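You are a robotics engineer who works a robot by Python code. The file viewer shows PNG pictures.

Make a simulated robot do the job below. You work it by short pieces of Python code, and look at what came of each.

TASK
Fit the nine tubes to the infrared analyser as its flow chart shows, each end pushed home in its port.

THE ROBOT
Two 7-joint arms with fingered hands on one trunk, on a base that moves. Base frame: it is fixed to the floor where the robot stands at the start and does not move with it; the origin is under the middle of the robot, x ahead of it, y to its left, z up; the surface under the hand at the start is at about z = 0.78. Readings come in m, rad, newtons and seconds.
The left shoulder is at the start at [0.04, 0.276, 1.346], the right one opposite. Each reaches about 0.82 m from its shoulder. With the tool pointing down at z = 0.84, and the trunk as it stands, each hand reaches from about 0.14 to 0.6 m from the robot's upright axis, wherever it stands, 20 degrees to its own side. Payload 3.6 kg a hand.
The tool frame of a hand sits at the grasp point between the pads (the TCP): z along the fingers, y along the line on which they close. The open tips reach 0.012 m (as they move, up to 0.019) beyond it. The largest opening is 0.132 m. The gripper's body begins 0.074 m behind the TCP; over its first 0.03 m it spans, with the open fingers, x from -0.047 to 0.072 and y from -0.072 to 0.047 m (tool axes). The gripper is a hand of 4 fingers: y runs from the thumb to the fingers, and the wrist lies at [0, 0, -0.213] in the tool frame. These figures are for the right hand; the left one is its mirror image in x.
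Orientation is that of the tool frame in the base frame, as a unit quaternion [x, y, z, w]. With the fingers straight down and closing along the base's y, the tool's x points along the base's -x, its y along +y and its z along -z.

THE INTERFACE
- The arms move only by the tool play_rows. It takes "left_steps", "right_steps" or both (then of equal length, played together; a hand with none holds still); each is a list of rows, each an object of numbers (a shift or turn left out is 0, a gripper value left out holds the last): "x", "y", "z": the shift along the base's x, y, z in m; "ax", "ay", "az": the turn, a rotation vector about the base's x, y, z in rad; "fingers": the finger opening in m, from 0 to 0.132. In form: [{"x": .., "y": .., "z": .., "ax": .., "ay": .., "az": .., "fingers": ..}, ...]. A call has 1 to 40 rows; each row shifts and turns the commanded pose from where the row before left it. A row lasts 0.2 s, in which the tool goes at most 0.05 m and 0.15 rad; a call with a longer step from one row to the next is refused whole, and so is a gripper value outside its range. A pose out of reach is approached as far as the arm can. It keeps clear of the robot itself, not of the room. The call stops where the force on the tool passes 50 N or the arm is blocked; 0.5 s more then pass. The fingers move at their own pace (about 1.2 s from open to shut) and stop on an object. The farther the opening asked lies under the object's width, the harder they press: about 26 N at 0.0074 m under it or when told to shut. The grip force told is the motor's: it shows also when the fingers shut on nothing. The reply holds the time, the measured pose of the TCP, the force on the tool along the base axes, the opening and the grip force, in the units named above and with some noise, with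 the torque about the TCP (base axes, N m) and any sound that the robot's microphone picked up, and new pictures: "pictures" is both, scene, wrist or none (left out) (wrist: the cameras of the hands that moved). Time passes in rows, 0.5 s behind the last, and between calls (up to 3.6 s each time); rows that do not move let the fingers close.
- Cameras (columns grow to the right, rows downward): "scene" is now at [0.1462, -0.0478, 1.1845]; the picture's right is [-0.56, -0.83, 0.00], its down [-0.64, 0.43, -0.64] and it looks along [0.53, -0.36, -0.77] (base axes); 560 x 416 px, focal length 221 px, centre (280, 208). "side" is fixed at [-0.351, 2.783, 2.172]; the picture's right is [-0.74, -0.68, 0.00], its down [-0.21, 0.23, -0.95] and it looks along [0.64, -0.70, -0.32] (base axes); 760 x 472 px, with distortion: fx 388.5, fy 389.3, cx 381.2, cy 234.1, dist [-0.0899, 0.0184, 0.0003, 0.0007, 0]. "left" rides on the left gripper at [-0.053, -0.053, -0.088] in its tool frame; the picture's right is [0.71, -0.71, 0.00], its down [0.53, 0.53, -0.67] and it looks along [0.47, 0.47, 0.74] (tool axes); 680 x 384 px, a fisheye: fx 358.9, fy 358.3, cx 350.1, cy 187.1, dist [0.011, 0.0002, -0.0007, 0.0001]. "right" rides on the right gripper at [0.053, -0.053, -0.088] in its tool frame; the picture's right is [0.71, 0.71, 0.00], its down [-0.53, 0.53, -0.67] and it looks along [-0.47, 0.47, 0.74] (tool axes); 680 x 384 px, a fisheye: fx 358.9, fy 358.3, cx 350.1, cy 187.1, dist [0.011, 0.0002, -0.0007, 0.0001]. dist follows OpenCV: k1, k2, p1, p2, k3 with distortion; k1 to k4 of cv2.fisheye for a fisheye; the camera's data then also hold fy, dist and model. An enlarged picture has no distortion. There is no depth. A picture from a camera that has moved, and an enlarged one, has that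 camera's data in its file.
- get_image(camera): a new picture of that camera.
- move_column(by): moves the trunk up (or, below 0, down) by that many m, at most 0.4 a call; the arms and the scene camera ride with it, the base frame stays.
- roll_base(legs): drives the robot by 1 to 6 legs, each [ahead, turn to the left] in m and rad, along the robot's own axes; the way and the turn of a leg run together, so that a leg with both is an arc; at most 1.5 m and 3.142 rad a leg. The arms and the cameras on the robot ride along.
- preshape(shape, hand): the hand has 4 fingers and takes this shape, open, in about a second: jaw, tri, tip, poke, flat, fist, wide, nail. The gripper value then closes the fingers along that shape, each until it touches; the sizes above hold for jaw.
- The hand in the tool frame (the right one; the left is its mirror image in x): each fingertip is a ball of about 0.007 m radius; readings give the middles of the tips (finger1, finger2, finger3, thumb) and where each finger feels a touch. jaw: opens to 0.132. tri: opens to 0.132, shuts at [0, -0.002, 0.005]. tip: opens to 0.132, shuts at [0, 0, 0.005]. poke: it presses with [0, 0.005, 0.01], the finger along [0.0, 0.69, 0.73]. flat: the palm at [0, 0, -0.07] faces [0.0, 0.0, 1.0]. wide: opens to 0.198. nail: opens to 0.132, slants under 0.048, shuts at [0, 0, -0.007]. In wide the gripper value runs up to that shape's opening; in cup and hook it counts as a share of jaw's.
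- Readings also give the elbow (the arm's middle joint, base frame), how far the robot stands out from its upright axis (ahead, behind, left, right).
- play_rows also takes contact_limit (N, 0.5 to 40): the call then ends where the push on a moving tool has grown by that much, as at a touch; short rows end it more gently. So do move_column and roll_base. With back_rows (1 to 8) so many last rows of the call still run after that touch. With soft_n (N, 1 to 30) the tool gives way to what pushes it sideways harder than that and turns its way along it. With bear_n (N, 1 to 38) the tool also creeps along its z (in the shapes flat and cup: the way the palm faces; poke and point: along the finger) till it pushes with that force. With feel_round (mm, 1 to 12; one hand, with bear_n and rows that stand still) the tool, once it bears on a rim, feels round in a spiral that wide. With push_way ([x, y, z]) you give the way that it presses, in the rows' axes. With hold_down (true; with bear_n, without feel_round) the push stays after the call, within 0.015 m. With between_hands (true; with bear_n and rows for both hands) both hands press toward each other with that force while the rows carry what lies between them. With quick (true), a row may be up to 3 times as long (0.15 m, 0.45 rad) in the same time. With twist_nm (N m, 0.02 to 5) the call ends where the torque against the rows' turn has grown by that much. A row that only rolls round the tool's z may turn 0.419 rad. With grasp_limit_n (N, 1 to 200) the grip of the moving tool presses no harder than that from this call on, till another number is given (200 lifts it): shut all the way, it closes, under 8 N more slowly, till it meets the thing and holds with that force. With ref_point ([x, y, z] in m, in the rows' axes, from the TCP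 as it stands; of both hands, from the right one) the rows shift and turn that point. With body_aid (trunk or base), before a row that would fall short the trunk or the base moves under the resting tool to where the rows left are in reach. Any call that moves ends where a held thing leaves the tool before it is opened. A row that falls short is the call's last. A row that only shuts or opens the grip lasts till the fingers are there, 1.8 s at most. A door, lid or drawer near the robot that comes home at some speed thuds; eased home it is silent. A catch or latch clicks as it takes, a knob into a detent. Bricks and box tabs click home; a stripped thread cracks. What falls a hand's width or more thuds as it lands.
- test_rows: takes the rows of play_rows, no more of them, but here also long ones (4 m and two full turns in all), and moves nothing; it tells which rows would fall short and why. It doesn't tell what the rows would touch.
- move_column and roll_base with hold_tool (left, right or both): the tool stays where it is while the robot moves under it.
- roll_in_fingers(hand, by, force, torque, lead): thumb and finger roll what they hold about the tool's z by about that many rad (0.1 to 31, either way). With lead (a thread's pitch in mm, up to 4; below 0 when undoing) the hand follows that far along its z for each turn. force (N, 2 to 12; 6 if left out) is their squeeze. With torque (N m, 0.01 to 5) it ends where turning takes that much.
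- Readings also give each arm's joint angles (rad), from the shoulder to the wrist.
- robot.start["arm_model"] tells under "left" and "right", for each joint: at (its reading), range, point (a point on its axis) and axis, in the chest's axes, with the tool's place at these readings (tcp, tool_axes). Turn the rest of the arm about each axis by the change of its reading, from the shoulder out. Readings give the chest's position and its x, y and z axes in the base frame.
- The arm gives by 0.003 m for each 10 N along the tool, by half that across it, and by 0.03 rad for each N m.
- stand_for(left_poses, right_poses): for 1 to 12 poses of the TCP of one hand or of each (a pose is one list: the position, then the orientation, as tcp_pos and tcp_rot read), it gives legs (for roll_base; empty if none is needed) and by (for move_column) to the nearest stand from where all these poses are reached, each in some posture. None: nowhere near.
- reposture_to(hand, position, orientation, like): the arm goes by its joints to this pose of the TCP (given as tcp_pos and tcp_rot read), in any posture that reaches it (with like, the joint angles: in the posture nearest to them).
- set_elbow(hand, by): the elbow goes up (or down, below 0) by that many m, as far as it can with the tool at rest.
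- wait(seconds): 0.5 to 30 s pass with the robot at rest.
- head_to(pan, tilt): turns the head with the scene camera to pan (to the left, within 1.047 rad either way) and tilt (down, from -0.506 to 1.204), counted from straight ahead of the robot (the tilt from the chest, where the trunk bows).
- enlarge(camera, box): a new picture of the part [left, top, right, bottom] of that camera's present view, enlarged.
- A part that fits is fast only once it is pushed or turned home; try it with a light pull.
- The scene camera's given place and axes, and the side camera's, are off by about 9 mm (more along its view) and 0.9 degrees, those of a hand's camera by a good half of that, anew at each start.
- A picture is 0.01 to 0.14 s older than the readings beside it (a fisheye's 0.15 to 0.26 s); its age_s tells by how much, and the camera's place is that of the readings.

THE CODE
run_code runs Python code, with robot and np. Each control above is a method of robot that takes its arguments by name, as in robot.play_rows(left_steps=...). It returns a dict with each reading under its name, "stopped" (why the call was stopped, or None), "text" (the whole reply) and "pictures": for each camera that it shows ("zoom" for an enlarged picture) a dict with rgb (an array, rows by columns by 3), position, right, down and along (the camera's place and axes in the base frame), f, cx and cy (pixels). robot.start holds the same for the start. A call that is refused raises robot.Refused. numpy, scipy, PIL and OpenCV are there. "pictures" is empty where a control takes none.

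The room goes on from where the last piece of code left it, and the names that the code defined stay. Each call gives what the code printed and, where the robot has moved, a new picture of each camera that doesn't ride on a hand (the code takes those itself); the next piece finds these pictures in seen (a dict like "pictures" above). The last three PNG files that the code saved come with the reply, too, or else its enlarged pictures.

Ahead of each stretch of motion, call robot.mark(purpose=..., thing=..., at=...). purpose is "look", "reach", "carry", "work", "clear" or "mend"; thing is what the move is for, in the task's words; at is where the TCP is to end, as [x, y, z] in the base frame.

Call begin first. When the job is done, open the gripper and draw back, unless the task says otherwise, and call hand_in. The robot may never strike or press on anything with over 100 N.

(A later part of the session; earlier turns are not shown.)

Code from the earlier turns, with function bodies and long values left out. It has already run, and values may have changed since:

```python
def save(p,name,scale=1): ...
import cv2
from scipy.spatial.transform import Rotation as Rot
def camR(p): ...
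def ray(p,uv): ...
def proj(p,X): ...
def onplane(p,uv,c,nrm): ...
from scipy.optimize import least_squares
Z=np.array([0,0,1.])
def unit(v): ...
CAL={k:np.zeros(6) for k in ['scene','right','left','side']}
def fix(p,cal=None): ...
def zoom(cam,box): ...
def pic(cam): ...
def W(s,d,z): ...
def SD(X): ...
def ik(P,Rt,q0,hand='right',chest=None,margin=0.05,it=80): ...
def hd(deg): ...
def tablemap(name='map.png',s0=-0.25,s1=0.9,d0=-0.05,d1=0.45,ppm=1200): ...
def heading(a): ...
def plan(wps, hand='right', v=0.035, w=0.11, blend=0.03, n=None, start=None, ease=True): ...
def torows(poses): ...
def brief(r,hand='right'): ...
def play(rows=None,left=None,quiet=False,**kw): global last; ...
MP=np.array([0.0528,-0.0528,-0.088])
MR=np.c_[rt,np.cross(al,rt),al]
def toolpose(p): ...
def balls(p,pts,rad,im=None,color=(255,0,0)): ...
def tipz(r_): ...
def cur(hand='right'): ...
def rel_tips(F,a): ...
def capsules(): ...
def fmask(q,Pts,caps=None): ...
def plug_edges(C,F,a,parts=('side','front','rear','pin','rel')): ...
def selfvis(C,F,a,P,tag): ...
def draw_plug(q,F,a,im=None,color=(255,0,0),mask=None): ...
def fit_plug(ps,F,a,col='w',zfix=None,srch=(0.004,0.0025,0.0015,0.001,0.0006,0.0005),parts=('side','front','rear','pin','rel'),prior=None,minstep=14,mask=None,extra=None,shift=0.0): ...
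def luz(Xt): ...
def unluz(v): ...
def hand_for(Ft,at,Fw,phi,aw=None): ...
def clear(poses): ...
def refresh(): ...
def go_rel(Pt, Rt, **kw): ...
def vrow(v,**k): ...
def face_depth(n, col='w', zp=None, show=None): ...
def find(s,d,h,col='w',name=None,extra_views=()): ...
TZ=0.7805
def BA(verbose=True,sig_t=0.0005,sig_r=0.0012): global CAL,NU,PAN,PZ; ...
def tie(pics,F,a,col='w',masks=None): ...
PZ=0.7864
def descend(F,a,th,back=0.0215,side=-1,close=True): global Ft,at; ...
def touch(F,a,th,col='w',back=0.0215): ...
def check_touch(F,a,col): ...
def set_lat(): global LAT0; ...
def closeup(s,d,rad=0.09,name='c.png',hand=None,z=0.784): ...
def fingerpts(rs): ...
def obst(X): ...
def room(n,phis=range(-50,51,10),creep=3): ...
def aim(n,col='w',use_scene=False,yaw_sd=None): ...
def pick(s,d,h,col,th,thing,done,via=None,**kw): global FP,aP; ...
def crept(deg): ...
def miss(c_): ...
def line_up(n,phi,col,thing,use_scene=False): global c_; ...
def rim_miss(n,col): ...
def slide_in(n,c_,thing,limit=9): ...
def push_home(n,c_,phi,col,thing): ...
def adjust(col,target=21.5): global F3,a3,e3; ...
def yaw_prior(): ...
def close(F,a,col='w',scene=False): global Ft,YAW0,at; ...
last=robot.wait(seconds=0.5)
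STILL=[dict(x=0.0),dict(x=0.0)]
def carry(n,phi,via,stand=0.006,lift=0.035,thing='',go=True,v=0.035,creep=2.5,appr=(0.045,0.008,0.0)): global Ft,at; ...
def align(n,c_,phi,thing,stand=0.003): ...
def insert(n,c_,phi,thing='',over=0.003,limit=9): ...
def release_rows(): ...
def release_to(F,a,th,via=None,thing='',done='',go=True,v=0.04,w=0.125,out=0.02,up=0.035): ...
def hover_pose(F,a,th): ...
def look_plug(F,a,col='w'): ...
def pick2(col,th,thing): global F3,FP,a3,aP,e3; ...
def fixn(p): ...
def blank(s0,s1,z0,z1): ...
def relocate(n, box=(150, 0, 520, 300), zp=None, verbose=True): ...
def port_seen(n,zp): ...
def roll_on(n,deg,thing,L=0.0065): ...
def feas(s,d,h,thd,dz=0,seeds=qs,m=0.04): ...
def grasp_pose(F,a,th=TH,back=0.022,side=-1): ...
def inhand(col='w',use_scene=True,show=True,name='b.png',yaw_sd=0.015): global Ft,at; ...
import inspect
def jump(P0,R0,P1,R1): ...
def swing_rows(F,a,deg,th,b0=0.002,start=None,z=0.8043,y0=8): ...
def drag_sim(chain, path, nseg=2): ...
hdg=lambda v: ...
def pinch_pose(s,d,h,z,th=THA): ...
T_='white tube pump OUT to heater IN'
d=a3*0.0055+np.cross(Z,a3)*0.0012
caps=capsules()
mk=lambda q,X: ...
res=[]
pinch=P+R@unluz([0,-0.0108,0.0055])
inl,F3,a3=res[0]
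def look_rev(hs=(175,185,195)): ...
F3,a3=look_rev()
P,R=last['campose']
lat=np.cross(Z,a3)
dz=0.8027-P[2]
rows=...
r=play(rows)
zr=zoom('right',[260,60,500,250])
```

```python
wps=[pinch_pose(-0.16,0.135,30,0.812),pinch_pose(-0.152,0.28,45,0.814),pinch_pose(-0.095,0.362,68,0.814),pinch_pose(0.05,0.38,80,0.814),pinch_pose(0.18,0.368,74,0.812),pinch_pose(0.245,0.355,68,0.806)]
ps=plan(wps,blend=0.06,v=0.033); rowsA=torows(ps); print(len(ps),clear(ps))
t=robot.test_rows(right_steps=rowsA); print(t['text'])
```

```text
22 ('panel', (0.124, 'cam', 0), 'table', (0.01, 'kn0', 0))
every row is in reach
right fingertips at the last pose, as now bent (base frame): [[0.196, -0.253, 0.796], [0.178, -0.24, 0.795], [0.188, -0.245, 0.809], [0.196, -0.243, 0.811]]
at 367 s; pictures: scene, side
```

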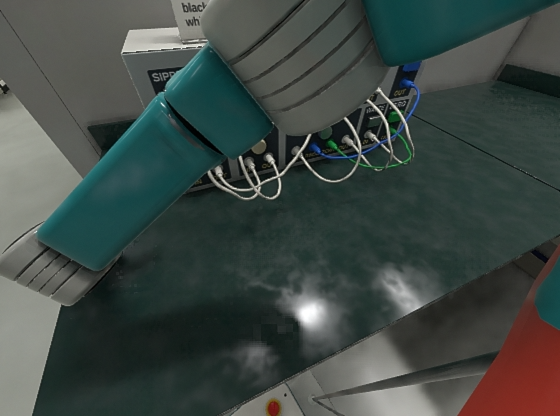

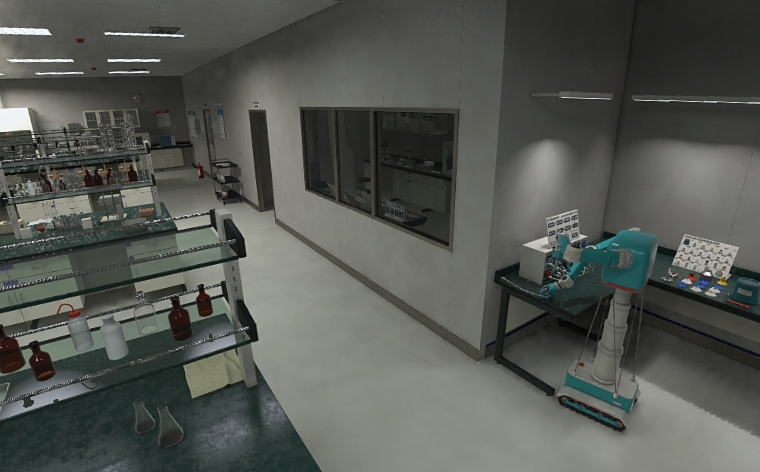

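```python
robot.mark(purpose='carry',thing=T_,at=ps[-1][0].tolist())
r=play(rowsA+STILL[:1]); tablemap(); save(zoom('right',[260,60,500,250])['rgb'],'b.png')
```

```text
t 372.0 stop None sdz [0.2434 0.3551 0.8047] F [0.5, 0.5, 0.2] T [0.03, -0.01, 0.0] gap 0.0 grip 25.9 q [0.654, 1.218, -2.124, 2.135, -1.248, -0.653, -0.372]
["right joints allow a turn about the tool's z of: [6.283, -2.793]", 'heard: thud, thud']
at 377 s; pictures: scene, side, map.png, b.png
```

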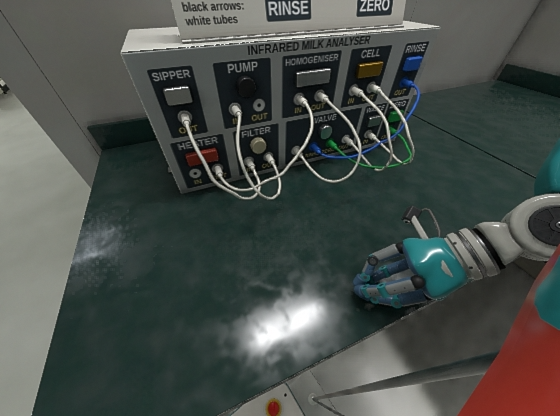

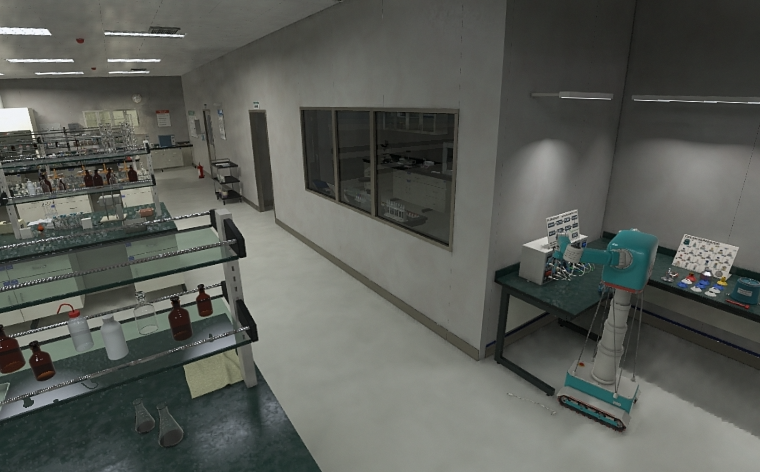

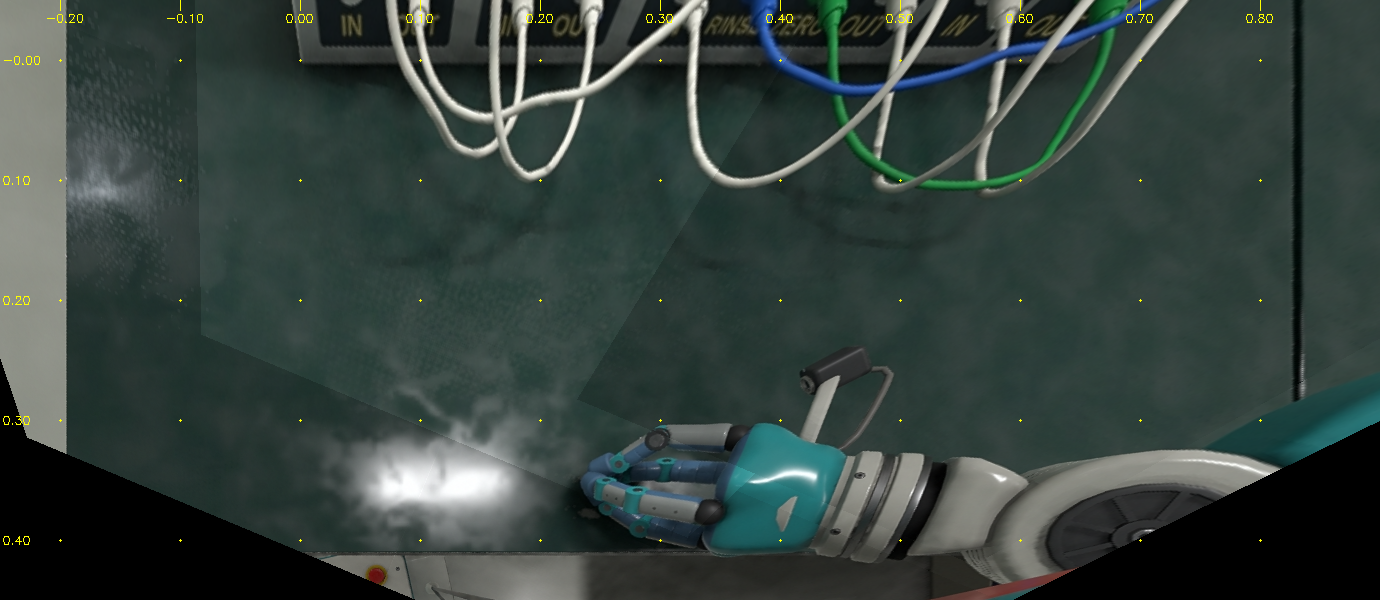

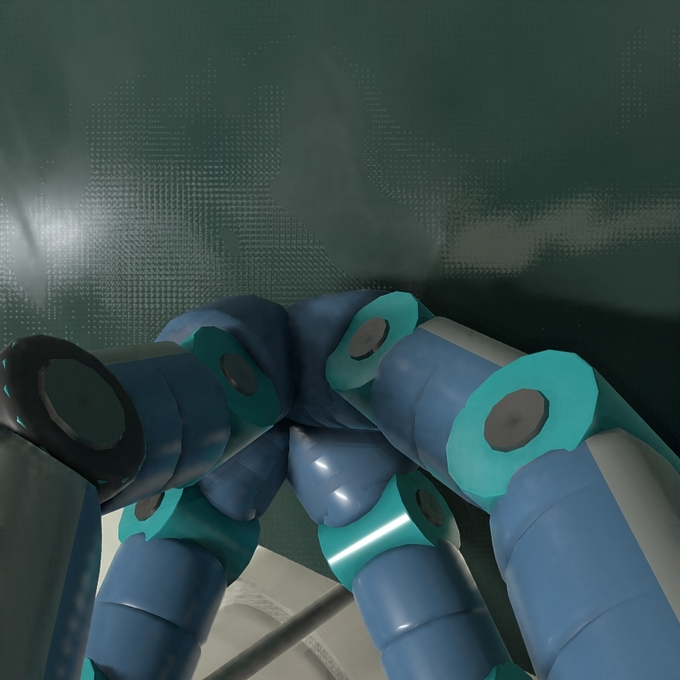

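```python
zs=zoom('side',[480,365,600,440]); save(zs['rgb'],'a.png')
zs2=zoom('side',[460,220,700,440]); save(zs2['rgb'],'b.png')
save(pic('left')['rgb'],'c.png')
print(last['text'])
```

```text
time: 372.0
left_tcp_pos: [0.3793, 0.2699, 1.1142]
left_tcp_rot: [0.0, 1.0, 0.0, 0.0]
left_ft_force: [0.1, 0.0, 0.3]
left_torque: [-0.03, -0.01, 0.02]
left_finger_gap: 0.1321
left_gripper_force: 0.1
left_shape: jaw
left_fingertips: [[-0.0726, -0.0008, 0.0055], [-0.0002, 0.0725, 0.0053], [0.0734, 0.0, 0.0053], [0.0005, -0.0732, 0.0052]]
left_joint angles: [1.422, 1.3, -1.21, 2.133, -1.388, 1.539, -0.431]
left_elbow: [0.2304, 0.521, 1.3314]
right_tcp_pos: [0.1892, -0.243, 0.8047]
right_tcp_rot: [0.698, -0.58, -0.04, -0.418]
right_ft_force: [0.5, 0.5, 0.2]
right_torque: [0.03, -0.01, 0.0]
right_finger_gap: 0.0
right_gripper_force: 25.9
right_shape: jaw
right_fingertips: [[0.0041, 0.0004, 0.0055], [-0.0003, 0.0063, 0.0048], [-0.005, 0.0008, 0.0064], [0.0003, -0.0045, 0.0041]]
right_joint angles: [0.654, 1.218, -2.124, 2.135, -1.248, -0.653, -0.372]
right_elbow: [0.1486, -0.5575, 1.1673]
right joints allow a turn about the tool's z of: [6.283, -2.793]
trunk travel left (down, up): [-0.538, 0.137]
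robot x, y, heading: [0.0005, 0.0014, -0.004]
stands out: [0.46, 0.252, 0.586, 0.633]
chest position: [0.0016, -0.0002, 1.2608]
chest axes: [[1.0, 0.0, -0.0059], [0.0, 1.0, 0.0], [0.0059, 0.0, 1.0]]
head pan, tilt: [-0.62, 0.801]
heard: thud, thud
at 377 s; pictures: a.png, b.png, c.png
```

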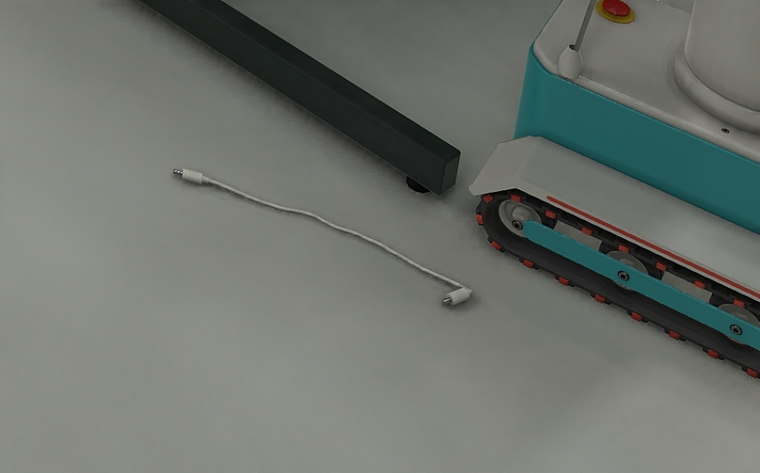

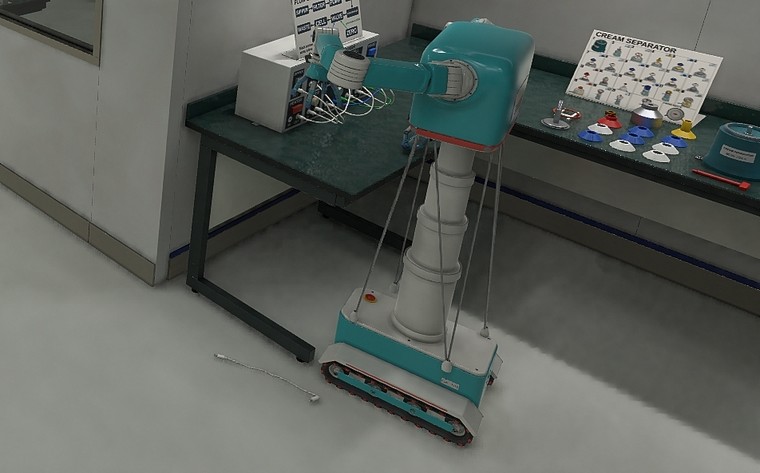

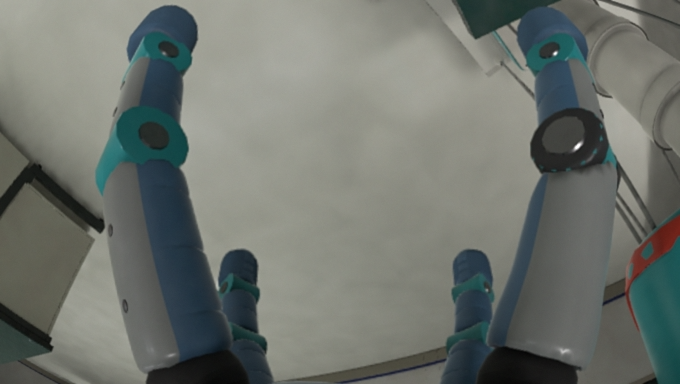

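```python
print(CAL)
q=fix(zs) if 'side' in CAL else zs
pts={'far face':(183,174),'far boot':(207,180),'c1':(260,203),'c2':(310,215),'c3':(380,246),'c4':(440,278),'near boot':(470,292),'near face':(452,299),'near tip':(443,302)}
for k,uv in pts.items(): X=onplane(q,np.array([uv],float),np.array([0,0,0.006]),Z)[0]; print(k,X.round(3),SD(X).round(3))
for k,uv,z in[('foot pad',(418,190),0),('foot end top',(458,151),0.07),('track front',(490,250),0.02),('track bottom',(560,288),0)]:
    X=onplane(q,np.array([uv],float),np.array([0,0,z]),Z)[0]; print(k,X.round(3),SD(X).round(3))
print(robot.start['arm_model']['left'])
```

```text
{'scene': array([ 0.0029, -0.001 , -0.0077, -0.0032, -0.0019, -0.0025]), 'right': array([-0.0047,  0.0001, -0.0067,  0.0022, -0.002 , -0.0037]), 'left': array([ 0.,  0., -0., -0., -0.,  0.]), 'side': array([-0.0008,  0.0005,  0.0009, -0.0086, -0.0077,  0.0089])}
far face [0.568 0.354 0.006] [-0.422  0.116  0.006]
far boot [0.539 0.343 0.006] [-0.404  0.142  0.006]
c1 [0.468 0.336 0.006] [-0.382  0.209  0.006]
c2 [0.41  0.313 0.006] [-0.347  0.261  0.006]
c3 [0.321 0.305 0.006] [-0.321  0.346  0.006]
c4 [0.244 0.309 0.006] [-0.307  0.422  0.006]
near boot [0.208 0.307 0.006] [-0.297  0.457  0.006]
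near face [0.22  0.334 0.006] [-0.326  0.451  0.006]
near tip [0.227 0.346 0.006] [-0.34   0.447  0.006]
foot pad [0.323 0.165 0.   ] [-0.184  0.313  0.   ]
foot end top [0.289 0.142 0.07 ] [-0.154  0.342  0.07 ]
track front [0.21  0.234 0.02 ] [-0.227  0.439  0.02 ]
track bottom [0.127 0.217 0.   ] [-0.192  0.516  0.   ]
{'at': [1.72159, 0.40335, -1.32087, 1.49034, -1.39557, 1.54758, -0.14032], 'range': [[-1.15192, 2.96706], [-0.40143, 2.56563], [-2.56563, 2.56563], [0.03491, 2.51327], [-2.86234, 2.86234], [-2.00713, 2.00713], [-3.00197, 3.00197]], 'point': [[0.019, 0.2147, 0.0015], [0.0389, 0.2759, 0.0236], [0.1309, 0.2809, 0.0399], [0.3474, 0.2637, 0.0768], [0.3888, 0.1764, 0.0799], [0.4163, -0.0174, 0.0754], [0.4165, -0.0174, 0.0204]], 'axis': [[0.0002, -0.9554, -0.2955], [-0.1509, -0.2921, 0.9444], [-0.9833, -0.0544, -0.174], [0.1715, 0.0468, -0.9841], [-0.1405, 0.9898, 0.0226], [0.9901, 0.1405, 0.0022], [-0.0022, 0.0003, 1.0]], 'slides': [False, False, False, False, False, False, False], 'tcp': [0.4168, -0.0175, -0.1375], 'tool_axes': [[-1.0, -0.0007, -0.0022], [-0.0007, 1.0, -0.0003], [0.0022, -0.0003, -1.0]]}
at 377 s; pictures: none, as the robot has not moved
```

```python
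sp=robot.start['pictures']; print(sp.keys(), robot.start['left_finger_gap'],robot.start['right_finger_gap'],robot.start['left_fingertips'],robot.start['right_fingertips'])
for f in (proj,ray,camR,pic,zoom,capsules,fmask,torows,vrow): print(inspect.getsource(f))
print(MR,MP)
if 'left' in sp and 'right' in sp: save(np.vstack([sp['left']['rgb'],sp['right']['rgb'][:,::-1]]),'a.png')
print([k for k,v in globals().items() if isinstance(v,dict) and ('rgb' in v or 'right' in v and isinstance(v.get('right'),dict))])
```

```text
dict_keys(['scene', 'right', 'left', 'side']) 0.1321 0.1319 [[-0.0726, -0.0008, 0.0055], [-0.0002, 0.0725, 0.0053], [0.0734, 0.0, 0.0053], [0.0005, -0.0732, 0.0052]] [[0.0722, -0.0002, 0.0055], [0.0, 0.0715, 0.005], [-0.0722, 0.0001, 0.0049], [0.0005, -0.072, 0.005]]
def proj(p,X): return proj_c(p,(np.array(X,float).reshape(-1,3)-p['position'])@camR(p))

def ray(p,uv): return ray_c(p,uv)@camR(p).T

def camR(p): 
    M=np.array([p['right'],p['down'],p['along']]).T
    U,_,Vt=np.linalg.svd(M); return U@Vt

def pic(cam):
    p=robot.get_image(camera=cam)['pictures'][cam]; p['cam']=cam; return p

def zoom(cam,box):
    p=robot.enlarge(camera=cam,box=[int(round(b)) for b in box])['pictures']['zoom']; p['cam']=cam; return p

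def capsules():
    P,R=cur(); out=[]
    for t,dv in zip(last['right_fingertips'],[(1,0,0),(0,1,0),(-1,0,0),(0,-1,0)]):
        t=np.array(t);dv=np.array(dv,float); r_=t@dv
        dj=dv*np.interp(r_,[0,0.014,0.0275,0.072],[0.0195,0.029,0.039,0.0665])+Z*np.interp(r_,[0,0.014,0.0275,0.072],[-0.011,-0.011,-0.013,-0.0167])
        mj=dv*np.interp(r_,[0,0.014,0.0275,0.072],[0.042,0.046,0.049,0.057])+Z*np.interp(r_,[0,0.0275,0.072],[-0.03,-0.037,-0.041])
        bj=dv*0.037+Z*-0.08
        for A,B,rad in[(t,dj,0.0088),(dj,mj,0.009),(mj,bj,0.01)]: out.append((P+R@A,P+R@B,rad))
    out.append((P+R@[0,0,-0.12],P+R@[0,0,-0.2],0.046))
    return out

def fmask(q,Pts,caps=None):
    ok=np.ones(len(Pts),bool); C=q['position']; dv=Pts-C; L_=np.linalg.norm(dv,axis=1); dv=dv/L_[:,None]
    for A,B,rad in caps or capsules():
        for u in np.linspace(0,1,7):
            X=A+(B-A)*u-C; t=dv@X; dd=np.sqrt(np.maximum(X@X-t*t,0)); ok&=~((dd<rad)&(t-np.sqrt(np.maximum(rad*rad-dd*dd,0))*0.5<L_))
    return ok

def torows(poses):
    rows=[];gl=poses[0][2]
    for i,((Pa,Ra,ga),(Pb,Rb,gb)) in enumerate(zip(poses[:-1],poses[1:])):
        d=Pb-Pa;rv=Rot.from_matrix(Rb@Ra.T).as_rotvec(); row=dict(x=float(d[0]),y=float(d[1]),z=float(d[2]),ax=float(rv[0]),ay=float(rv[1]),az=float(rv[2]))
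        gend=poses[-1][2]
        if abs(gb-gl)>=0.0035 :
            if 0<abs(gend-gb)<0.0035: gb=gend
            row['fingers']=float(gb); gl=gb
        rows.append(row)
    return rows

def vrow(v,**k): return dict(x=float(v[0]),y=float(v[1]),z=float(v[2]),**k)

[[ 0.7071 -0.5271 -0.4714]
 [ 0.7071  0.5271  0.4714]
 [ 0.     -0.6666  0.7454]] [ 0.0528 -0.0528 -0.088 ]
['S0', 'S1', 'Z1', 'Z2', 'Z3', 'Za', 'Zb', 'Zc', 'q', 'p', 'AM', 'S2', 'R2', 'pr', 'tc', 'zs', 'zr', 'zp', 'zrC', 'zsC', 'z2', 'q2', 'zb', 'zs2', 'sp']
at 377 s; pictures: a.png
```

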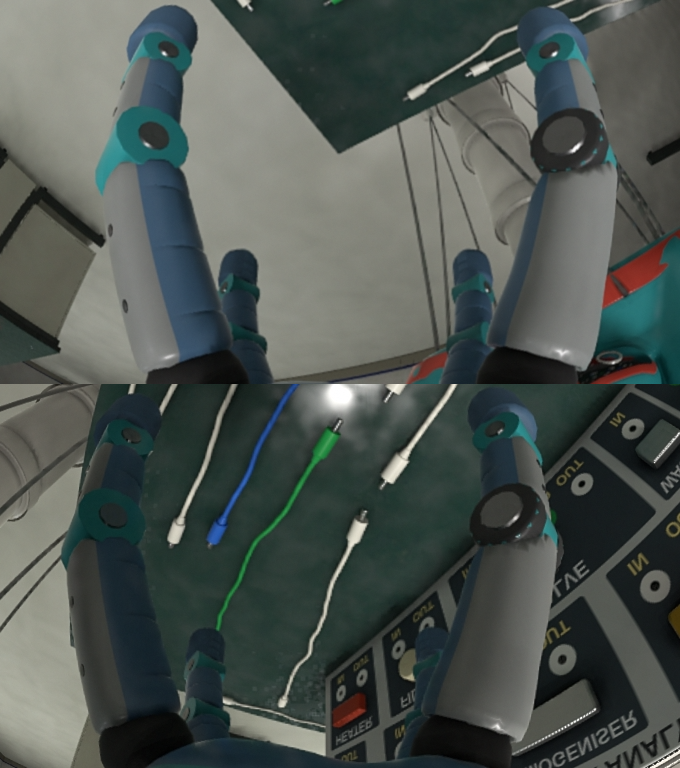

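```python
Lm=sp['left']['rgb']; Rm=np.ascontiguousarray(sp['right']['rgb'][:,::-1])
ptsL=[(168,49),(154,135),(549,50),(564,136),(240,256),(472,256),(125,305),(110,230)]
ptsR=[(134,52),(113,129),(494,47),(501,127),(205,251),(433,250),(85,288),(74,223)]
def crop(im,u,v,h=20,k=4):
    c=cv2.resize(cv2.getRectSubPix(im,(2*h+1,2*h+1),(float(u),float(v))),None,fx=k,fy=k,interpolation=cv2.INTER_CUBIC); c=np.clip(c.astype(float)*1.6,0,255).astype(np.uint8); m=c.shape[0]//2
    cv2.drawMarker(c,(m,m),(255,0,0),cv2.MARKER_CROSS,10,1); return c
save(np.vstack([np.hstack([crop(Lm,*p) for p in ptsL]),np.hstack([crop(Rm,*p) for p in ptsR])]),'a.png')
```

```text
at 377 s; pictures: a.png
```

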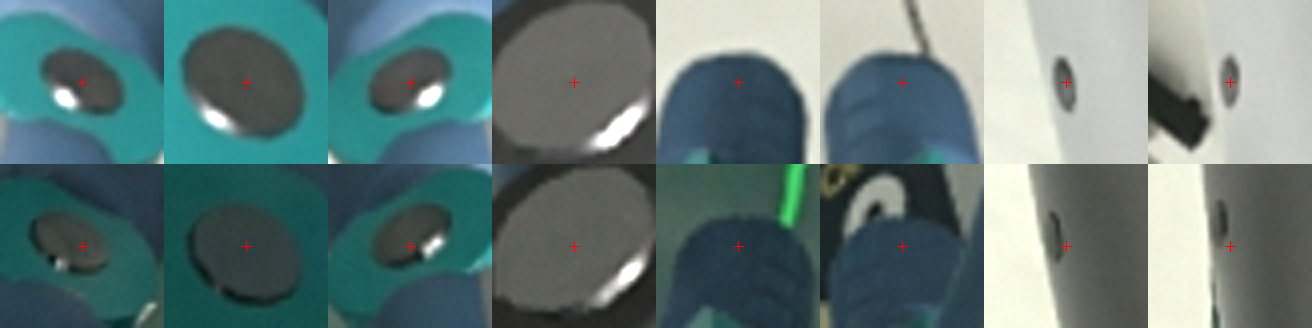

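```python
pL=np.array([(168,48.8),(153.3,135.2),(549.2,49.8),(563.5,134.7),(239,248.5),(471.7,248.3),(124.7,305.5),(110,229.8)])
pR=np.array([(131,51),(112.5,131.2),(494.5,44.5),(500.5,124.8),(206,243),(432,242.2),(82.4,285.5),(71.8,216.5)]); pR[:,0]=679-pR[:,0]
model=np.array([(0.0665,-0.008,-0.0167),(0.057,-0.009,-0.041),(0.008,-0.0665,-0.0167),(0.009,-0.057,-0.041),(0.003,0.069,0.011),(-0.069,-0.003,0.011),(0.053,0,-0.073),(0.059,0,-0.058)])
ML=np.diag([-1,1,1])@MR@np.diag([-1,1,1]); MPL=MP*[-1,1,1]
def intool(p,M,MPp,cam):
    q=dict(p); q['cam']=cam; q['position']=MPp.copy(); q['right'],q['down'],q['along']=M.T; return q
qr=fix(intool(sp['right'],MR,MP,'right')); dr=ray(qr,pR); dr/=np.linalg.norm(dr,axis=1)[:,None]
X3=qr['position']+dr*((model-qr['position'])*dr).sum(1)[:,None]; print(np.round((X3-model)*1000,1))
XL=X3*[-1,1,1]; ql0=intool(sp['left'],ML,MPL,'left')
def resL(c): return np.r_[(proj(fix(ql0,{'left':c}),XL)-pL).ravel()/1.2,c[:3]/0.006,c[3:]/0.009]
s_=least_squares(resL,np.zeros(6),x_scale=[1e-3]*3+[1e-2]*3,loss='soft_l1'); print(s_.x, np.round(resL(s_.x)[:16]*1.2,1))
CAL['left']=s_.x.copy()
def toolposeL(p):
    R=camR(p)@ML.T; return np.array(p['position'])-R@MPL,R
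pl=pic('left'); Pl,Rl=toolposeL(pl); print(Pl,Rot.from_matrix(Rl).as_quat(),last['left_tcp_pos'])
```

```text
[[ 2.2 -0.8  0.1]
 [ 2.2  0.6 -0.9]
 [ 0.4 -3.1 -0.2]
 [-0.5 -2.3 -0.4]
 [ 0.9  1.5 -1.5]
 [-1.5 -1.1 -1.3]
 [-2.9 -1.9  4.2]
 [-1.8 -0.2  0.6]]
[-0.0016 -0.0015 -0.0031  0.0042 -0.0038 -0.0003] [ 1.5  0.3 -0.1  0.3  0.2  0.3 -0.  -0.6  0.4 -0.1 -1.5 -0.6 -0.2  0.9 -0.4 -0.7]
[0.3808 0.2705 1.1158] [-0.0008  1.      0.001  -0.0014] [0.3793, 0.2699, 1.1142]
at 377 s; pictures: none, as the robot has not moved
```

```python
zs=zoom('side',[535,400,575,425]); save(zs['rgb'],'a.png')
def Rz(a): return Rot.from_rotvec([0,0,a]).as_matrix()
RD=np.diag([-1.,1,-1])
def toR(X,pose): return Rz(-pose[2])@(np.array(X)-[pose[0],pose[1],0])
pose=(-0.088,0.017,-0.354)
Xp=toR([0.216,0.326,0.006],pose); print(Xp)
qL=np.array(last['left_joint angles'])
for yaw in(84,-96):
    R0=Rz(np.radians(yaw))@RD; q_=qL
    for nm,P_,Rr,ch in[('hang',[Xp[0],Xp[1],0.67],R0,1.26),('floor',[Xp[0],Xp[1],0.004],R0,0.741),('lift',[0.25,0.40,0.45],R0,0.741),('high',[0.36,0.30,1.24],R0,1.30),
                       ('land',toR(W(0.27,0.32,1.22),pose),Rz(np.radians(-15))@R0,1.30),('mid',toR(W(0.08,0.22,1.06),pose),Rz(np.radians(-15))@R0,1.30),('end',toR(W(-0.10,0.135,0.79),pose),Rz(np.radians(-15))@R0,1.26)]:
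        q_,e_=ik(np.array(P_),Rr,q_,hand='left',chest=np.array([0.002,0,ch]),it=200); print(yaw,nm,np.round(P_,3),q_.round(2),round(e_,4))
```

```text
[0.178  0.3952 0.006 ]
84 hang [0.178 0.395 0.67 ] [ 0.33  1.14 -1.52  1.78 -2.58  0.72  1.11] 0.0001
84 floor [0.178 0.395 0.004] [ 0.32  0.67 -1.66  0.96 -2.37  0.35  0.89] 0.0001
84 lift [0.25 0.4  0.45] [ 0.89  1.79 -1.38  2.45 -1.82  1.06  0.84] 0.0
84 high [0.36 0.3  1.24] [ 1.49  1.42 -1.04  2.11 -1.2   1.72  0.96] 0.0
84 land [ 0.389 -0.169  1.22 ] [ 1.97 -0.1  -1.2   0.81 -1.36  1.68  0.96] 0.0001
84 mid [0.462 0.032 1.06 ] [ 1.51  0.45 -1.4   1.44 -1.57  1.44  0.92] 0.0
84 end [0.522 0.222 0.79 ] [ 1.09  0.53 -1.53  0.99 -1.7   1.06  0.34] 0.0001
-96 hang [0.178 0.395 0.67 ] [ 0.52  1.12 -1.79  1.78 -2.65  0.64 -1.83] 0.0002
-96 floor [0.178 0.395 0.004] [ 0.43  0.65 -1.92  0.96 -2.44  0.27 -1.95] 0.0001
-96 lift [0.25 0.4  0.45] [ 1.25  1.79 -1.78  2.45 -1.84  1.01 -2.28] 0.0001
-96 high [0.36 0.3  1.24] [ 1.79  1.48 -1.42  2.12 -1.15  1.57 -2.24] 0.0
-96 land [ 0.389 -0.169  1.22 ] [ 2.06 -0.07 -1.39  0.81 -1.15  1.58 -2.21] 0.0001
-96 mid [0.462 0.032 1.06 ] [ 1.67  0.46 -1.62  1.44 -1.39  1.26 -2.24] 0.0
-96 end [0.522 0.222 0.79 ] [ 1.2   0.52 -1.76  0.99 -1.5   0.94 -2.79] 0.0002
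at 377 s; pictures: a.png
```

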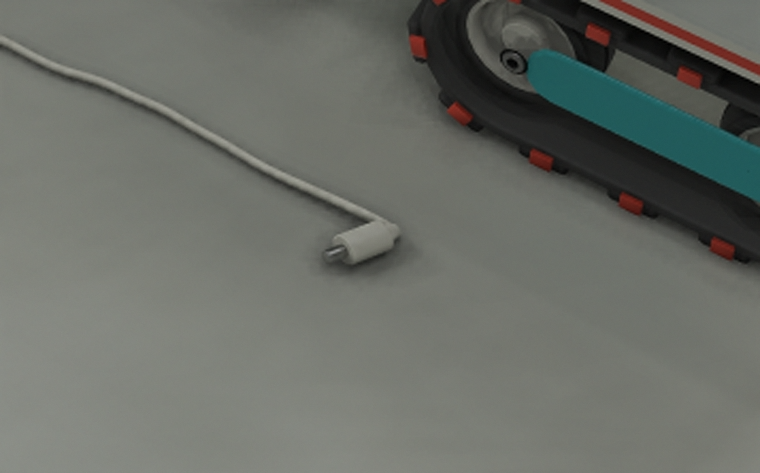

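```python
RL0=Rz(np.radians(84))@RD
psL=plan([(np.array([0.29,0.385,0.97]),Rz(np.radians(35))@RD,None),(np.array([0.185,0.40,0.69]),RL0,0.08)],hand='left',blend=0.1,v=0.04)
P,R=cur(); psR=plan([(P+Z*0.05,None,0.029),(np.array([0.145,-0.30,0.93]),None,None)],blend=0.04,n=len(psL)-1)
rl,rr=torows(psL),torows(psR); t=robot.test_rows(left_steps=rl,right_steps=rr); print(len(rl),t['text'])
if t['text'].startswith('every'):
    robot.mark(purpose='mend',thing=T_+' (fallen to the floor)',at=psL[-1][0].tolist())
    r=play(rr,left=rl); brief(r,'left'); print(r['right_elbow'],r['left_elbow'],r['stands out'])
    save(pic('left')['rgb'],'a.png')
```

```text
15 every row is in reach
left fingertips at the last pose, as now bent (base frame): [[0.193, 0.473, 0.685], [0.113, 0.408, 0.685], [0.178, 0.328, 0.685], [0.258, 0.393, 0.685]]
right fingertips at the last pose, as now bent (base frame): [[0.149, -0.301, 0.925], [0.143, -0.297, 0.924], [0.147, -0.292, 0.93], [0.152, -0.297, 0.93]]
t 380.2 stop None sdz [0.309  0.3846 0.9305] F [0.3, -1.4, -0.5] T [-0.02, 0.01, -0.03] gap 0.0298 grip 0.1 q [0.682, 1.791, -2.189, 2.48, -1.707, -0.464, -0.131]
["left joints allow a turn about the tool's z of: [4.712, -3.142]", "right joints allow a turn about the tool's z of: [3.142, -2.793]"]
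t 380.2 stop None sdz [-0.3819  0.502   0.6907] F [-0.2, -1.0, 0.1] T [0.02, -0.02, 0.0] gap 0.0763 grip 0.0 q [0.318, 1.194, -1.468, 1.848, -2.532, 0.747, 1.049]
["left joints allow a turn about the tool's z of: [4.712, -3.142]", "right joints allow a turn about the tool's z of: [3.142, -2.793]"]
[0.0506, -0.5919, 1.3135] [0.0979, 0.5566, 1.1342] [0.267, 0.25, 0.626, 0.659]
at 380 s; pictures: scene, side, a.png
```

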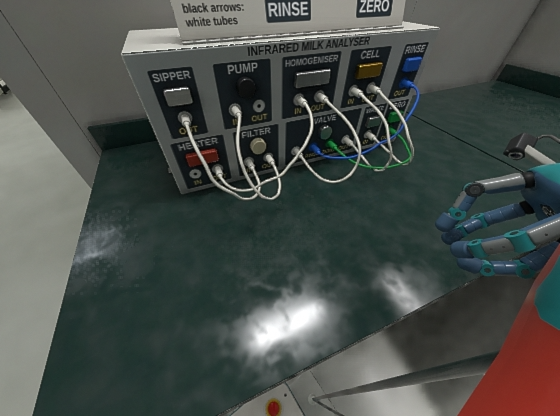

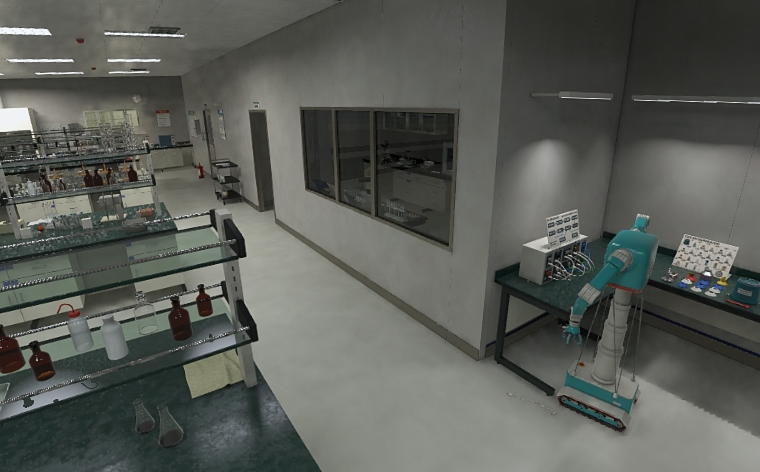

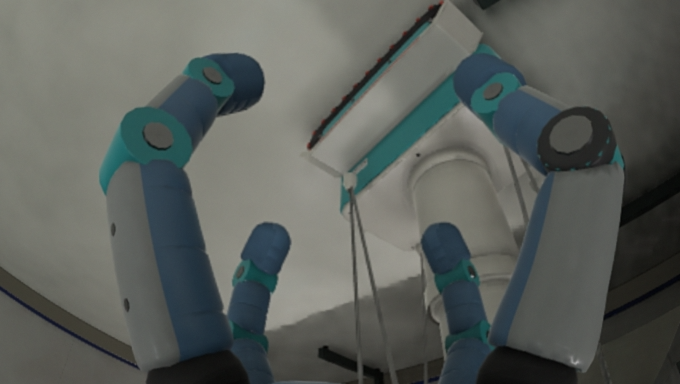

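```python
pl=pic('left'); q=fix(pl)
for k,uv,z in[('track rear outer',(310,148),0.03),('track mid outer',(375,72),0.03),('track front outer',(438,4),0.03),('fender front in',(484,35),0.11),('fender rear out',(303,153),0.1),('fender front out',(447,2),0.1),('foot end',(486,8),0.07)]:
    X=onplane(q,np.array([uv],float),np.array([0,0,z]),Z)[0]; print(k,X.round(3))
zs=zoom('side',[490,330,660,440]); q=fix(zs); im=zs['rgb'].copy()
for X in[(0.25,0.22,0),(-0.25,0.22,0),(0,0.22,0),(0.2,0.22,0),(-0.2,0.22,0),(0.215,0.325,0)]:
    u=proj(q,np.array([X]))[0]; cv2.circle(im,(int(u[0]),int(u[1])),2,(255,0,0),-1)
save(im,'a.png')
zs=zoom('side',[540,280,620,350]); q=fix(zs); im=zs['rgb'].copy(); Pl,Rl=cur('left')
for t_ in last['left_fingertips']:
    u=proj(q,(Pl+Rl@np.array(t_))[None])[0]; cv2.circle(im,(int(u[0]),int(u[1])),2,(255,0,0),-1)
u=proj(q,W(-0.196,0.41,TZ)[None])[0]; cv2.circle(im,(int(u[0]),int(u[1])),2,(255,255,0),-1)
save(im,'b.png')
```

```text
track rear outer [-0.244  0.197  0.03 ]
track mid outer [0.021 0.206 0.03 ]
track front outer [0.229 0.21  0.03 ]
fender front in [0.25  0.124 0.11 ]
fender rear out [-0.221  0.226  0.1  ]
fender front out [0.245 0.223 0.1  ]
foot end [0.294 0.146 0.07 ]
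at 380 s; pictures: a.png, b.png
```

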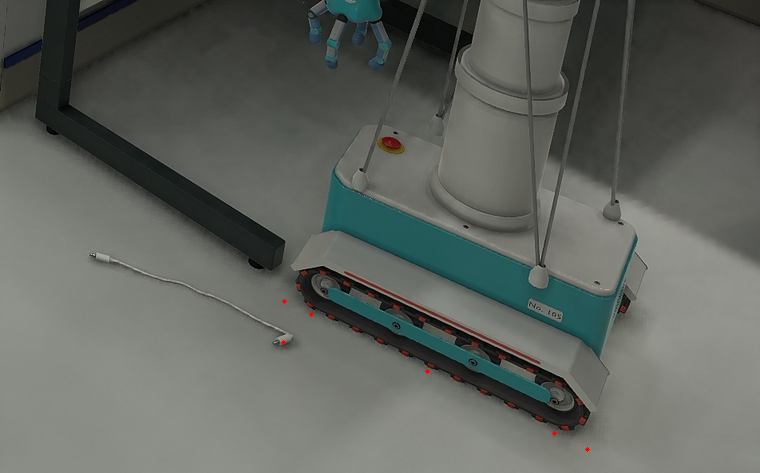

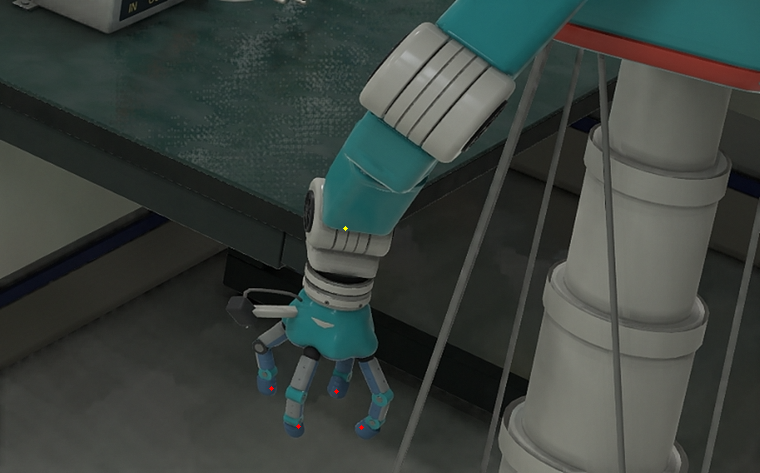

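```python
robot.mark(purpose='mend',thing=T_+' (fallen to the floor)',at=[0.22,0.33,0.69])
last=robot.roll_base(legs=[[-0.09,-0.35]]); print(last['text'])
save(zoom('side',[480,220,680,440])['rgb'],'a.png')
```

```text
time: 382.3
left_tcp_pos: [0.2231, 0.3324, 0.6914]
left_tcp_rot: [-0.528, 0.849, 0.0, -0.001]
left_ft_force: [-0.3, -0.2, 0.3]
left_torque: [-0.01, 0.01, -0.01]
left_finger_gap: 0.0799
left_gripper_force: 0.1
left_shape: jaw
left_fingertips: [[-0.047, 0.0002, 0.0052], [-0.0005, 0.0469, 0.0055], [0.0468, 0.0001, 0.0057], [-0.0004, -0.0465, 0.0045]]
left_joint angles: [0.314, 1.194, -1.463, 1.848, -2.543, 0.749, 1.052]
left_elbow: [0.1956, 0.5088, 1.1329]
right_tcp_pos: [-0.0535, -0.3119, 0.9325]
right_tcp_rot: [-0.585, 0.692, -0.036, 0.422]
right_ft_force: [0.4, 0.9, 0.0]
right_torque: [0.03, -0.01, 0.0]
right_finger_gap: 0.0298
right_gripper_force: 0.1
right_shape: jaw
right_fingertips: [[0.0214, -0.0009, 0.0044], [-0.0006, 0.0215, 0.0054], [-0.0212, -0.0003, 0.0043], [-0.0002, -0.0212, 0.0057]]
right_joint angles: [0.682, 1.792, -2.189, 2.478, -1.714, -0.464, -0.124]
right_elbow: [-0.2442, -0.5546, 1.3124]
trunk travel left (down, up): [-0.539, 0.137]
robot x, y, heading: [-0.0908, 0.0202, -0.356]
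stands out: [0.267, 0.26, 0.626, 0.659]
chest position: [-0.0855, 0.019, 1.2621]
chest axes: [[0.9389, -0.3441, -0.0056], [0.3441, 0.9389, 0.0], [0.0052, -0.0019, 1.0]]
head pan, tilt: [-0.62, 0.801]
at 382 s; pictures: scene, side, a.png
```

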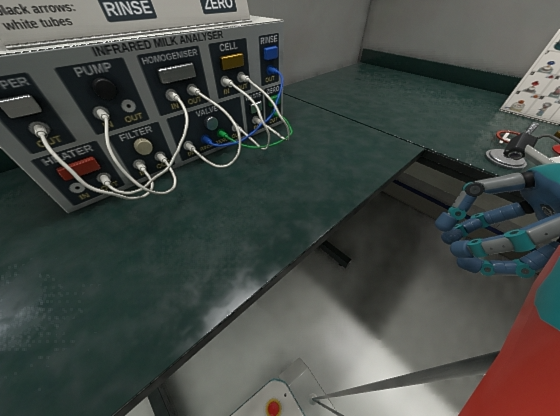

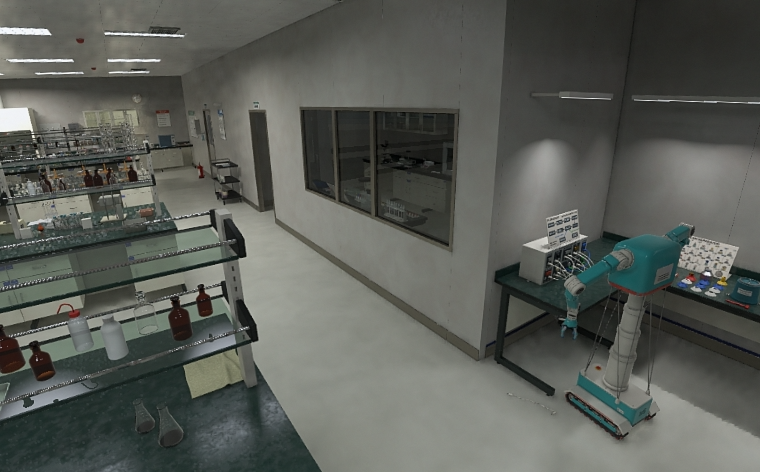

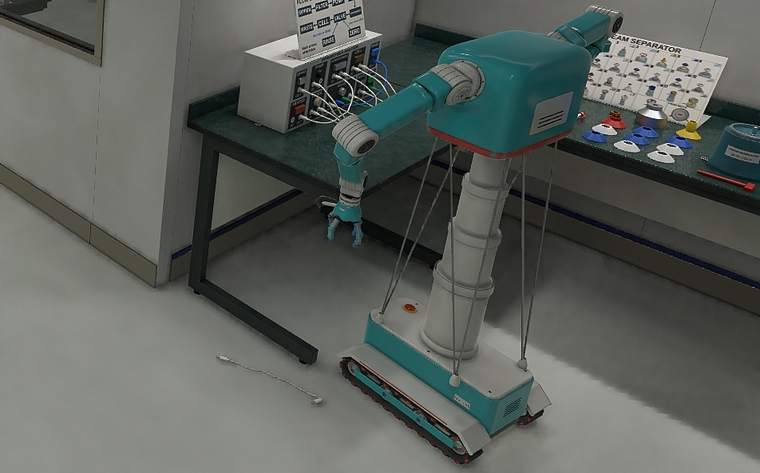

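```python
ps_=pic('scene'); q=fix(ps_)
for uv in[(160,376),(250,298),(340,218),(420,150)]:
    X=onplane(q,np.array([uv],float),W(0,0,TZ),Z)[0]; print(SD(X).round(3))
print('head cam',SD(q['position']).round(3))
robot.mark(purpose='mend',thing=T_+' (fallen to the floor)',at=[0.22,0.33,0.17])
last=robot.move_column(by=-0.4); brief(last,'left'); print(last['chest position'],last['right_tcp_pos'],last['right_ft_force'])
if not last['stopped']:
    last=robot.move_column(by=-0.12); brief(last,'left'); print(last['chest position'],last['right_tcp_pos'],last['chest axes'])
save(pic('left')['rgb'],'b.png'); save(zoom('side',[480,260,680,450])['rgb'],'a.png')
```

```text
[0.032 0.412 0.78 ]
[0.179 0.41  0.78 ]
[0.425 0.405 0.78 ]
[0.823 0.404 0.78 ]
head cam [0.118 0.547 1.136]
t 387.7 stop None sdz [-0.3264  0.4483  0.2916] F [0.1, 0.5, -0.3] T [0.0, -0.01, 0.01] gap 0.0799 grip 0.1 q [-0.091, 1.089, -0.74, 1.937, -2.635, 0.913, 0.737]
[-0.0348, -0.0001, 0.8623] [-0.054, -0.312, 0.5303] [-0.2, 0.0, 0.3]
t 389.7 stop None sdz [-0.3254  0.4476  0.1702] F [0.4, 0.7, 0.0] T [0.0, -0.02, 0.03] gap 0.0799 grip 0.1 q [-0.218, 0.883, -0.377, 1.977, -2.697, 0.986, 0.483]
[0.0003, -0.0117, 0.742] [-0.0545, -0.3135, 0.4109] [[0.8429, -0.3091, -0.4405], [0.3443, 0.9389, 0.0001], [0.4136, -0.1517, 0.8977]]
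at 390 s; pictures: scene, side, b.png, a.png
```

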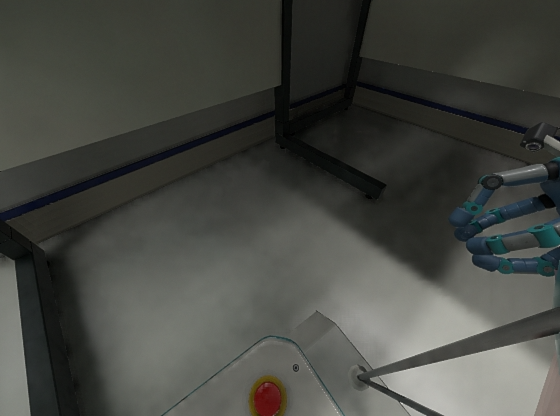

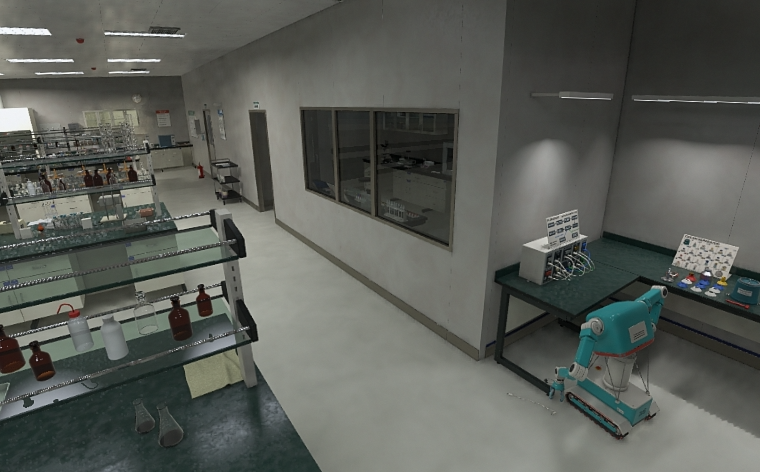

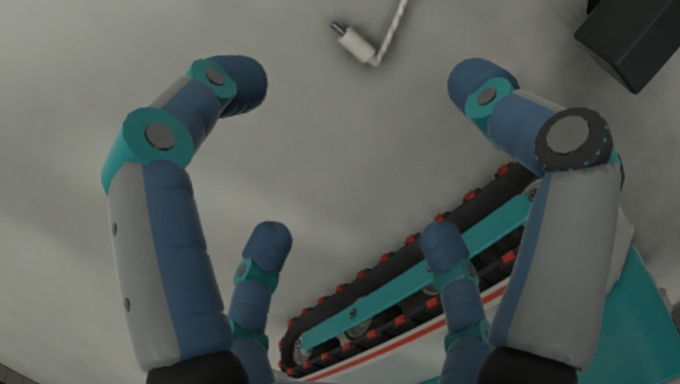

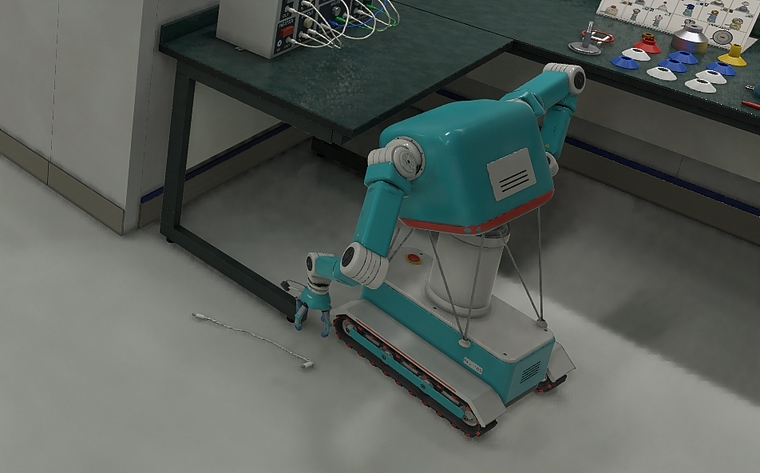

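```python
print([l for l in last['text'].split('\n') if not l.startswith(('left_','right_'))])
zs=zoom('side',[555,270,625,320]); q=fix(zs); im=zs['rgb'].copy()
ch=np.array(last['chest position']); Rc=np.array(last['chest axes']).T
def dot(X,c):
    u=proj(q,np.array(X)[None])[0]; cv2.circle(im,(int(u[0]),int(u[1])),3,c,-1)
for s_ in np.arange(-0.196,0.3,0.05): dot(W(s_,0.41,TZ),(255,255,0))
for c_x in(0.08,0.10,0.12,0.14):
    for zz in(0.06,-0.05,-0.15): dot(ch+Rc@[c_x,0.19,zz],(255,0,0))
save(im,'a.png'); save(pic('right')['rgb'],'c.png')
for c_x in(0.08,0.10,0.12,0.14): print(c_x,SD(ch+Rc@[c_x,0.19,0.06]).round(3))
zl=zoom('left',[300,0,440,100]); ql=fix(zl); save(zl['rgb'],'b.png')
pl=pic('left'); q=fix(pl)
for uv in[(335,27),(343,35),(375,62),(400,12)]: print(onplane(q,np.array([uv],float),np.array([0,0,0.007]),Z)[0].round(4))
```

```text
['time: 389.7', 'trunk travel left (down, up): [-0.019, 0.657]', 'robot x, y, heading: [-0.0908, 0.0202, -0.356]', 'stands out: [0.267, 0.258, 0.595, 0.659]', 'chest position: [0.0003, -0.0117, 0.742]', 'chest axes: [[0.8429, -0.3091, -0.4405], [0.3443, 0.9389, 0.0001], [0.4136, -0.1517, 0.8977]]', 'head pan, tilt: [-0.62, 0.801]']
0.08 [-0.117  0.468  0.761]
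0.1 [-0.114  0.45   0.752]
0.12 [-0.112  0.432  0.743]
0.14 [-0.11   0.414  0.734]
[0.2248 0.3466 0.007 ]
[0.2207 0.3393 0.007 ]
[0.2081 0.3101 0.007 ]
[0.2507 0.3071 0.007 ]
at 390 s; pictures: a.png, c.png, b.png
```

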